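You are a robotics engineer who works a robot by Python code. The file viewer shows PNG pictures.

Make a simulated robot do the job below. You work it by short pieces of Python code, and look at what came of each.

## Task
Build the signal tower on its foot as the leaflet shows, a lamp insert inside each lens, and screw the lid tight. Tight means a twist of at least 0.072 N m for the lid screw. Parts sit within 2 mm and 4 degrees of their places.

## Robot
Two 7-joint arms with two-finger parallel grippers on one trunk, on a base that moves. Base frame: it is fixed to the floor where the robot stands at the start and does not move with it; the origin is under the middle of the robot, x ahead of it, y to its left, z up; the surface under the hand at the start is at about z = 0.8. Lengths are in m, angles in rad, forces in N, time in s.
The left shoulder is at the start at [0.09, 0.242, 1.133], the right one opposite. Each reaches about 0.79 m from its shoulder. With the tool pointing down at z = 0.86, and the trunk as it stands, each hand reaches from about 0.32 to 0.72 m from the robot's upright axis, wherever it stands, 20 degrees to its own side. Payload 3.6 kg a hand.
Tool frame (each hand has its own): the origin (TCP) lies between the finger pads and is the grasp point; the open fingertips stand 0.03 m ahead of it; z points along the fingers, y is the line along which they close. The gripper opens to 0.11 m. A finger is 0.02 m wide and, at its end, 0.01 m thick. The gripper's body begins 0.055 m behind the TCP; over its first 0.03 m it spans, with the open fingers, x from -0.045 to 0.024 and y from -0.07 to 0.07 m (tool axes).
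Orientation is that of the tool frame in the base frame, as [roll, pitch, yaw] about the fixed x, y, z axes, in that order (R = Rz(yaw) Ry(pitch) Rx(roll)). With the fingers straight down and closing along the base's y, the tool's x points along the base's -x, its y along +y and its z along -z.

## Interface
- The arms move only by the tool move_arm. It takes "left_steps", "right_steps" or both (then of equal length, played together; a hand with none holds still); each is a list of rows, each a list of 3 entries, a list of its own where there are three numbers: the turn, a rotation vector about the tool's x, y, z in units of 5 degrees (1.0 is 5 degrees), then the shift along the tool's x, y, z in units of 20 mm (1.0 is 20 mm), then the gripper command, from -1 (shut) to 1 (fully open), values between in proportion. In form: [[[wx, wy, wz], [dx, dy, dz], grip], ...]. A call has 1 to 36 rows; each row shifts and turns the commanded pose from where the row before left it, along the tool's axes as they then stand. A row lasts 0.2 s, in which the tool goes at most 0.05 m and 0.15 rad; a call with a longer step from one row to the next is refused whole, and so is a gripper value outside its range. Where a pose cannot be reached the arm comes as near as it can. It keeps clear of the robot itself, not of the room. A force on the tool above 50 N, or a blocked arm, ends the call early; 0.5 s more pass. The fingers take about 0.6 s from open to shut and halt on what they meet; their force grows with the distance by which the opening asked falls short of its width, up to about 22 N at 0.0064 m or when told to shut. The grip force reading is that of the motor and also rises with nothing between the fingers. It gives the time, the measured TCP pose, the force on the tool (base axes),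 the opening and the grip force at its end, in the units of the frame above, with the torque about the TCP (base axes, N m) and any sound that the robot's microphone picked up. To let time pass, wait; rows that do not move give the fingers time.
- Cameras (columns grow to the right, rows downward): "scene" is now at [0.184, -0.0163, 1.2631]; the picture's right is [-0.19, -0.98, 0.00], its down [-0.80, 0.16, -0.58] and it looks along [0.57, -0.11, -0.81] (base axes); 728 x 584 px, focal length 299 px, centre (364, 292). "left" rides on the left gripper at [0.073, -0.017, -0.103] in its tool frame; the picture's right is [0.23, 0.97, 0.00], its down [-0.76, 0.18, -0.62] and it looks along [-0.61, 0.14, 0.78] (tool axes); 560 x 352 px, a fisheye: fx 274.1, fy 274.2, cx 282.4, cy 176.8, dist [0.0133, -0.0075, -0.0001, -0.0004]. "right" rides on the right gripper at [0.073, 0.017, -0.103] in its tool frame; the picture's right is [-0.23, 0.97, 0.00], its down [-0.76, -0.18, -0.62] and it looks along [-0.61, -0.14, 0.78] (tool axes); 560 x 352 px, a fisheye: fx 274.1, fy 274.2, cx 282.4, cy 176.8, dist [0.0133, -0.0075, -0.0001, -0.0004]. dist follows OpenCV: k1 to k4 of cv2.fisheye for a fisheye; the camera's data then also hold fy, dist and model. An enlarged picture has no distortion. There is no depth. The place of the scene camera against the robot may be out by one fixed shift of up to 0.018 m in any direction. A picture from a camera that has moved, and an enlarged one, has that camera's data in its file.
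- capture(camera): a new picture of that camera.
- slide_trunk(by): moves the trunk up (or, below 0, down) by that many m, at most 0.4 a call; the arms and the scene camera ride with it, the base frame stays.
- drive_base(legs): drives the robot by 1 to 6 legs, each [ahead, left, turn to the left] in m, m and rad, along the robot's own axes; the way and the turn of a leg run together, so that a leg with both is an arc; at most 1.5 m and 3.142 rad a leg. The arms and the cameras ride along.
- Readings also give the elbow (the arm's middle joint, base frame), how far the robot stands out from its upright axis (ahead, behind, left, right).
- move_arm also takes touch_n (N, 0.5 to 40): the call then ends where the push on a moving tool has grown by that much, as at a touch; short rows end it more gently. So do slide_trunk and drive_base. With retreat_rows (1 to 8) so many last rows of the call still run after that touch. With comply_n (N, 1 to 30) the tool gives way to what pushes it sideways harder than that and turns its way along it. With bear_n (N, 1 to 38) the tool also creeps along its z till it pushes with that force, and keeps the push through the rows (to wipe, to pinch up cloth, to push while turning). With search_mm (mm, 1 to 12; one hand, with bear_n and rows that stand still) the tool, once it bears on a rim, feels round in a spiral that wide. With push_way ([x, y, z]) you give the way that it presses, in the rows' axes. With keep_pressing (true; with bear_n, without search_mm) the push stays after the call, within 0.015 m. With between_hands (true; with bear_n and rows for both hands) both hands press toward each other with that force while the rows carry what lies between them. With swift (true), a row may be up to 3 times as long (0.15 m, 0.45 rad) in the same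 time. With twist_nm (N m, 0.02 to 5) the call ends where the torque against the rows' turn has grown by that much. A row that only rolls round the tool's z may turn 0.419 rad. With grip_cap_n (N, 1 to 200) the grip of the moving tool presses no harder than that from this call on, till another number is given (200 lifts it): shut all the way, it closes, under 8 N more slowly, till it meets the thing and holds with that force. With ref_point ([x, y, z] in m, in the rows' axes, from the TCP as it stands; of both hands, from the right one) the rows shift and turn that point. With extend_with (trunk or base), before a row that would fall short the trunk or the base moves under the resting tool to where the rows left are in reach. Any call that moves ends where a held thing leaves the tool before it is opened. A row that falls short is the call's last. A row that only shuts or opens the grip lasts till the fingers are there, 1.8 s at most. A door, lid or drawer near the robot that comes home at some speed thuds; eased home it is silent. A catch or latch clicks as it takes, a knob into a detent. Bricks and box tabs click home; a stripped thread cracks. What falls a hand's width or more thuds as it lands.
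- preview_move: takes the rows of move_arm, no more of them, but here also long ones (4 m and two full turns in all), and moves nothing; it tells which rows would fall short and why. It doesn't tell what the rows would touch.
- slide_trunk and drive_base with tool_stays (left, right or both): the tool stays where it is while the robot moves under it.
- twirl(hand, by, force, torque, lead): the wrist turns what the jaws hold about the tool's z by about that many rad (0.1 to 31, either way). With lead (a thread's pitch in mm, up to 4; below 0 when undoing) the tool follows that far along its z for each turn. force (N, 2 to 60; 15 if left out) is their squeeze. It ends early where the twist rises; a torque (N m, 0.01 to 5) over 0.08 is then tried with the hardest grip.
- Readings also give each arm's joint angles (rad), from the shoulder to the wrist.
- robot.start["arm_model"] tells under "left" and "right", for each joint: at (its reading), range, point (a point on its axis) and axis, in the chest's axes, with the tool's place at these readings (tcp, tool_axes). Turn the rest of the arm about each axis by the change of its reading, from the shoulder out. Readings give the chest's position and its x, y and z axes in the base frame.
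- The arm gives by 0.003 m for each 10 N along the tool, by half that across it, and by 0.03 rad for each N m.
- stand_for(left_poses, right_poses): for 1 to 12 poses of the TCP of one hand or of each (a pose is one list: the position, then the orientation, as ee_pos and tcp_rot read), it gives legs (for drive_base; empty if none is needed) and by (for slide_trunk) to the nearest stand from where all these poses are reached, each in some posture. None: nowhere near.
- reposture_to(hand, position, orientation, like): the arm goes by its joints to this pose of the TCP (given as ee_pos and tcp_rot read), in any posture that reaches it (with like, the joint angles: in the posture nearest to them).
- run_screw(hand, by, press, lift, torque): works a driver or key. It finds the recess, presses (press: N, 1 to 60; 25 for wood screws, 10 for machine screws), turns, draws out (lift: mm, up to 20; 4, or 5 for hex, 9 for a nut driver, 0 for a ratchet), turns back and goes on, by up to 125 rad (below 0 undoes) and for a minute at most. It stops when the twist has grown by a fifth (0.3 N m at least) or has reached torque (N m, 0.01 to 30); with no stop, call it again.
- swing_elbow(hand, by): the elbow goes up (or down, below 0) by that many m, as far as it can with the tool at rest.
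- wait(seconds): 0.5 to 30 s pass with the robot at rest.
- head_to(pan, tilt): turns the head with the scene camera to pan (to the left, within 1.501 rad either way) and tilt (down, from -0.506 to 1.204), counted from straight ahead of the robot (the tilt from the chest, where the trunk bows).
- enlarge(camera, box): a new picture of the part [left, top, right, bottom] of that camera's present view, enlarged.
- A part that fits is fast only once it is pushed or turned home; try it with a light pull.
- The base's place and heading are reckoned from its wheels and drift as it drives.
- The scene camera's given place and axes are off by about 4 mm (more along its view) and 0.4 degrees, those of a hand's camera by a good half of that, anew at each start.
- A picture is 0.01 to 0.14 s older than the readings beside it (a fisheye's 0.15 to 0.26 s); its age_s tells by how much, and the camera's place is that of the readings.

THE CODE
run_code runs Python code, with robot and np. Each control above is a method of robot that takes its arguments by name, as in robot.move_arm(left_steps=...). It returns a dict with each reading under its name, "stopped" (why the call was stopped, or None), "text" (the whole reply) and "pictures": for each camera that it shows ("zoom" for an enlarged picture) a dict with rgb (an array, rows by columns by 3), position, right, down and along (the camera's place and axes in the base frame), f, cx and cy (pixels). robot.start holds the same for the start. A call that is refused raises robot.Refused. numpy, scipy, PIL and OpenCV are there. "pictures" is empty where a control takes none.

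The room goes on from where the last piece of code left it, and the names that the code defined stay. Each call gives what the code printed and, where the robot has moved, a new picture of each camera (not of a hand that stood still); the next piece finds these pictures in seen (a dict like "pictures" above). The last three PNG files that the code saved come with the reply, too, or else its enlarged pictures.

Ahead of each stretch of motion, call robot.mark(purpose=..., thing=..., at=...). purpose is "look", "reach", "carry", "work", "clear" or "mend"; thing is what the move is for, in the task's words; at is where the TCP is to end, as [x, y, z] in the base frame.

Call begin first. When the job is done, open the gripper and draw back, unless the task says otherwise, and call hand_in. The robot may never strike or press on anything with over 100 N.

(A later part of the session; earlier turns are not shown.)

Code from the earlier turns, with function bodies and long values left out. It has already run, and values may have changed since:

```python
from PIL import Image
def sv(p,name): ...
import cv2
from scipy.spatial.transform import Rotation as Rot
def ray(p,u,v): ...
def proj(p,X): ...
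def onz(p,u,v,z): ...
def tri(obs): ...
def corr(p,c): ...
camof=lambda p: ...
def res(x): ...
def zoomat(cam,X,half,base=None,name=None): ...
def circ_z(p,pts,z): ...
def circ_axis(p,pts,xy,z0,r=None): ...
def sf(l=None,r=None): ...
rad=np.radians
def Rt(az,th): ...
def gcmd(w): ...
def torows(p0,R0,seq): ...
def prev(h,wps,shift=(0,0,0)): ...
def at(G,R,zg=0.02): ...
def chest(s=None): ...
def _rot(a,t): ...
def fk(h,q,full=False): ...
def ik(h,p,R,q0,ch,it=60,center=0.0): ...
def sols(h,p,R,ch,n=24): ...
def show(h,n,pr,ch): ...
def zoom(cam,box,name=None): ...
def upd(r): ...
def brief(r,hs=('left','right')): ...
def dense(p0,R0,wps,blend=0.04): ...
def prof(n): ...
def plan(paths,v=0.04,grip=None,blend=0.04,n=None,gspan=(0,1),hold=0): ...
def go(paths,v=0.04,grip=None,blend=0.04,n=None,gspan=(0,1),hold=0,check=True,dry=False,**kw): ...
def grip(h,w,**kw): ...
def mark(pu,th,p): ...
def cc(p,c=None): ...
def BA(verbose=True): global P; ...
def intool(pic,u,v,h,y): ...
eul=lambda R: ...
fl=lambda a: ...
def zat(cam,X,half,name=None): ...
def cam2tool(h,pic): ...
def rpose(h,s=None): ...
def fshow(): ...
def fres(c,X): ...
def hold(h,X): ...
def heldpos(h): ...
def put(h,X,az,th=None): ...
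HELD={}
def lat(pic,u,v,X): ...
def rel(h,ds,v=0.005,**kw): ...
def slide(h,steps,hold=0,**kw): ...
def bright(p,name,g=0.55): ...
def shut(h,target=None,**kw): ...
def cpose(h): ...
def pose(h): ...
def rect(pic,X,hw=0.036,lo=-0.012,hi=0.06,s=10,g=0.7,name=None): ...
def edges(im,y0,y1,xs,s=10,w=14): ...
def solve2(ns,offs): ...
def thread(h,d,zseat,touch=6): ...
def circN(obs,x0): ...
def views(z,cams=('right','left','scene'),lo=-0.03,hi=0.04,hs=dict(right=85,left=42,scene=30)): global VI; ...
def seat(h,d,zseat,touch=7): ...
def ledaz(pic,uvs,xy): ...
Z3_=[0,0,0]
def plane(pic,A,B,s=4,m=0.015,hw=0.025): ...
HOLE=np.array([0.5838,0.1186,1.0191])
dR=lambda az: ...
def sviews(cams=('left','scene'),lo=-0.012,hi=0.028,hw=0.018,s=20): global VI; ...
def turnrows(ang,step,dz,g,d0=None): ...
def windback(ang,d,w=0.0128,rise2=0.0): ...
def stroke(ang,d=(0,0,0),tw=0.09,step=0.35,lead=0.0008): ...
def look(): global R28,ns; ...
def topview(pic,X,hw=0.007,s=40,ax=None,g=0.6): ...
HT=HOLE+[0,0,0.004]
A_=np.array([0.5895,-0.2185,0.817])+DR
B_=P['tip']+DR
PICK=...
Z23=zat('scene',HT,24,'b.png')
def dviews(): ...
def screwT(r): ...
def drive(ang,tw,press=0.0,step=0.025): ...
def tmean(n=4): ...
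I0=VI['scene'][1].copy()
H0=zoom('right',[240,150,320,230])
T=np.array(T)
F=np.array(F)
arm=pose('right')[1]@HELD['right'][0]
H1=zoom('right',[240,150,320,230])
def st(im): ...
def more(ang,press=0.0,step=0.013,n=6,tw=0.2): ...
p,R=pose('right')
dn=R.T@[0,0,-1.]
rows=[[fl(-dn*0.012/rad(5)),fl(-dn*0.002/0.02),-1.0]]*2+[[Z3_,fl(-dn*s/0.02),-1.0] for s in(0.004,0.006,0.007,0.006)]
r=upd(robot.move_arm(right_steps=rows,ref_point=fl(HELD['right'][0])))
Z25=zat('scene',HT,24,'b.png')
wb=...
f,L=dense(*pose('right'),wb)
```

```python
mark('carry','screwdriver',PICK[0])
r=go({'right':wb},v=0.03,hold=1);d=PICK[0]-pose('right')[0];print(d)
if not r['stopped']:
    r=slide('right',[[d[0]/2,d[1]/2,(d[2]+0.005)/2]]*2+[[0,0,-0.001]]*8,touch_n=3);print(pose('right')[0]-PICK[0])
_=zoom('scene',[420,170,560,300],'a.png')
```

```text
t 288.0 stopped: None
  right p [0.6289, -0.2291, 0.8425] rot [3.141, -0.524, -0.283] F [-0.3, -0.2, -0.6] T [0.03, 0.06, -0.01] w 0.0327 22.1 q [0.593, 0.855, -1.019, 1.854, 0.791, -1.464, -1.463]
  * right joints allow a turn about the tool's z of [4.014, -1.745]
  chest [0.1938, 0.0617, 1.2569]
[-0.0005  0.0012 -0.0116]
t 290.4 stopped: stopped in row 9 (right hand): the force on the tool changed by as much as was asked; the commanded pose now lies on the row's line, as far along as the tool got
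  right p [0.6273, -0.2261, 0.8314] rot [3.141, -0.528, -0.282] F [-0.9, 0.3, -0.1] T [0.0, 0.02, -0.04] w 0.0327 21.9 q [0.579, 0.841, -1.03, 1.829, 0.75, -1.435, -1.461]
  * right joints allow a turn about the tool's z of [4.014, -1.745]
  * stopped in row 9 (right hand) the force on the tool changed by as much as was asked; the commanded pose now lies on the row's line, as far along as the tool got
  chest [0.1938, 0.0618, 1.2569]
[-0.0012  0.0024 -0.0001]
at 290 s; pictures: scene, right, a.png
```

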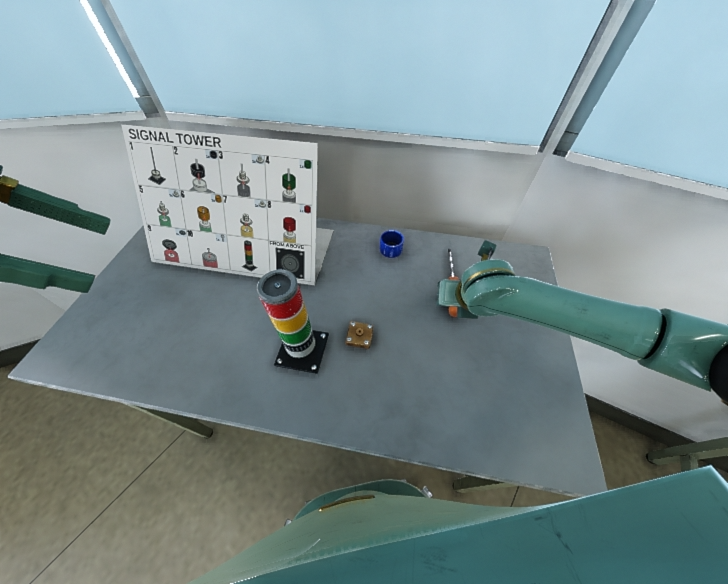

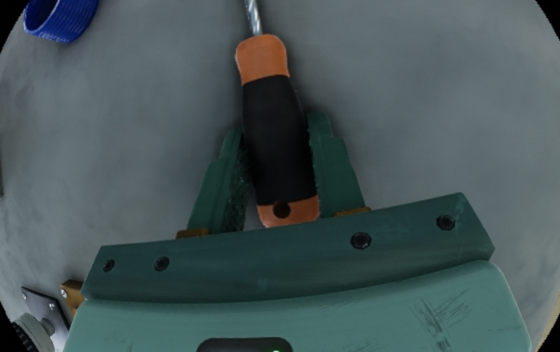

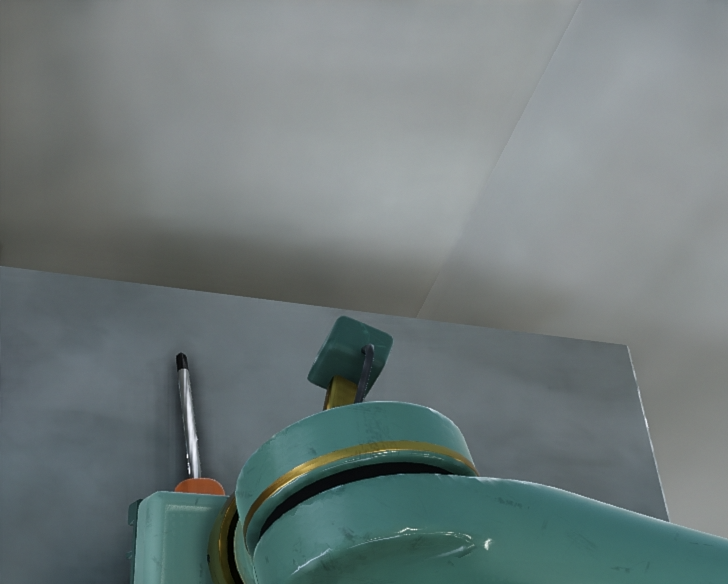

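```python
p,R=pose('right');end=p+[-0.005,-0.04,0.15]
mark('clear','screwdriver',end)
grip('right',0.06)
r=go({'right':[(p+[0,0,0.06],R),(end,R)]},v=0.03,grip={'right':0.09},gspan=(0.3,1),hold=1)
X=np.array([HOLE[0],HOLE[1],0.92]);ims=[]
for c,h in(('scene',62),('left',100)):
    q=zat(c,X,h,'a.png' if c=='scene' else None);rect(q,X,hw=0.045,lo=-0.14,hi=0.15,s=3.5,name='t.png');ims.append(np.array(Image.open('t.png')))
sv(np.hstack(ims),'b.png')
q=zat('scene',(A_+B_)/2,50);sv(plane(q,A_,B_),'c.png');Image.open('a.png').save('a.png')
```

```text
t 290.9 stopped: None
  right p [0.6279, -0.2271, 0.8313] rot [3.141, -0.528, -0.282] F [-0.7, -0.4, 0.6] T [-0.01, 0.01, 0.04] w 0.0598 0.0 q [0.579, 0.843, -1.03, 1.827, 0.75, -1.431, -1.464]
  * left_mean force [0.19, -0.03, 0.01]
  * right_mean force [0.17, -0.07, -0.88]
  * right joints allow a turn about the tool's z of [4.014, -1.745]
  chest [0.1938, 0.0618, 1.2569]
t 292.9 stopped: None
  right p [0.6199, -0.266, 0.9806] rot [3.138, -0.529, -0.278] F [-0.7, 0.2, 0.6] T [0.0, 0.02, 0.0] w 0.0886 0.1 q [0.744, 1.093, -0.88, 2.145, 1.206, -1.728, -1.419]
  * right joints allow a turn about the tool's z of [5.411, -1.571]
  chest [0.1937, 0.0618, 1.2569]
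scene right = [ 0.255 -0.967] dist 0.2887
left right = [-0.99  -0.139] dist 0.3089
down = [-0.242 -0.919  0.311]
at 293 s; pictures: scene, right, b.png, c.png, a.png
```

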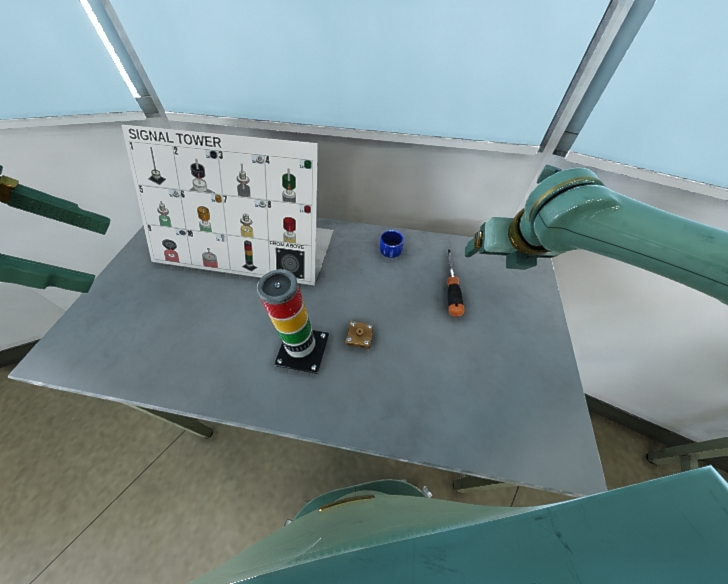

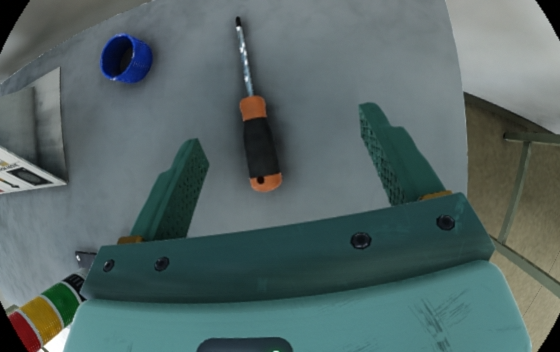

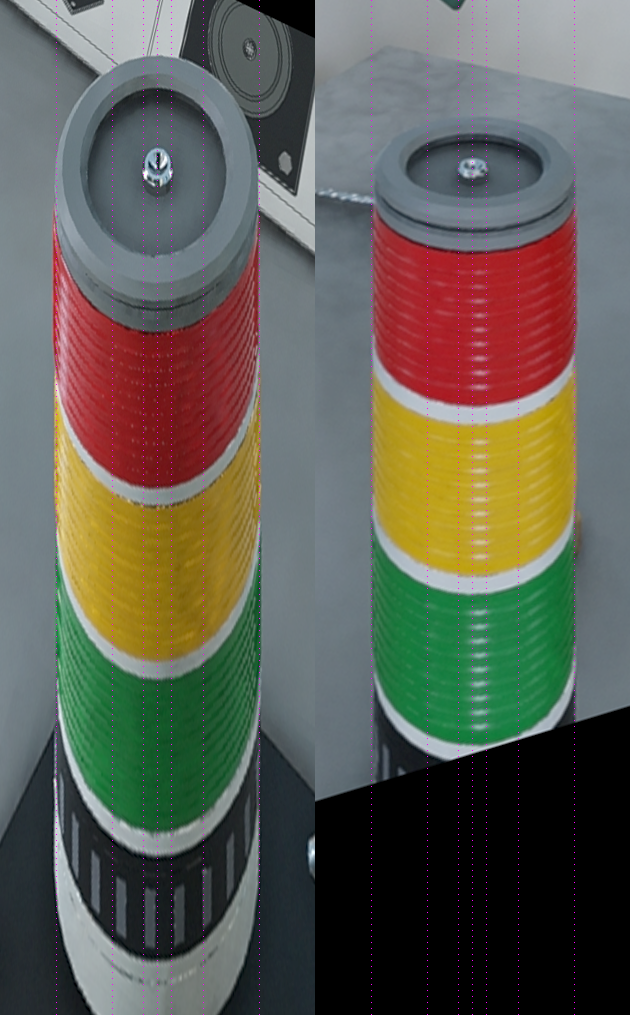

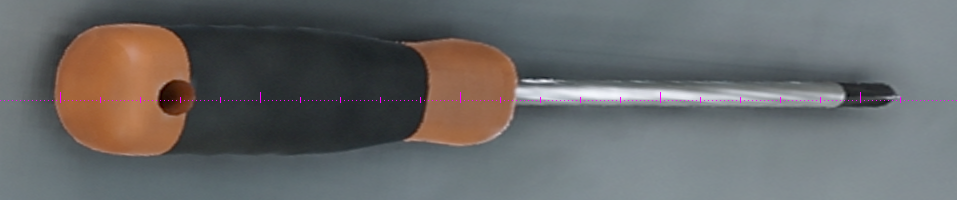

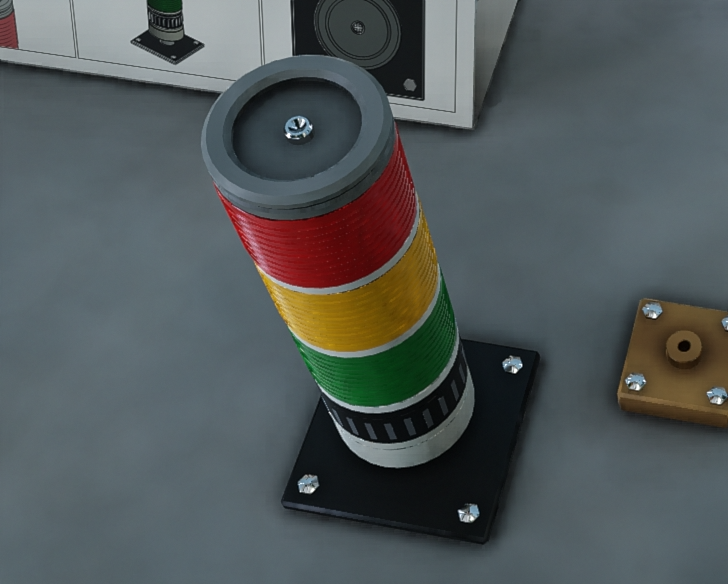

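Request:
hand_in()

```text
Handed in.
```

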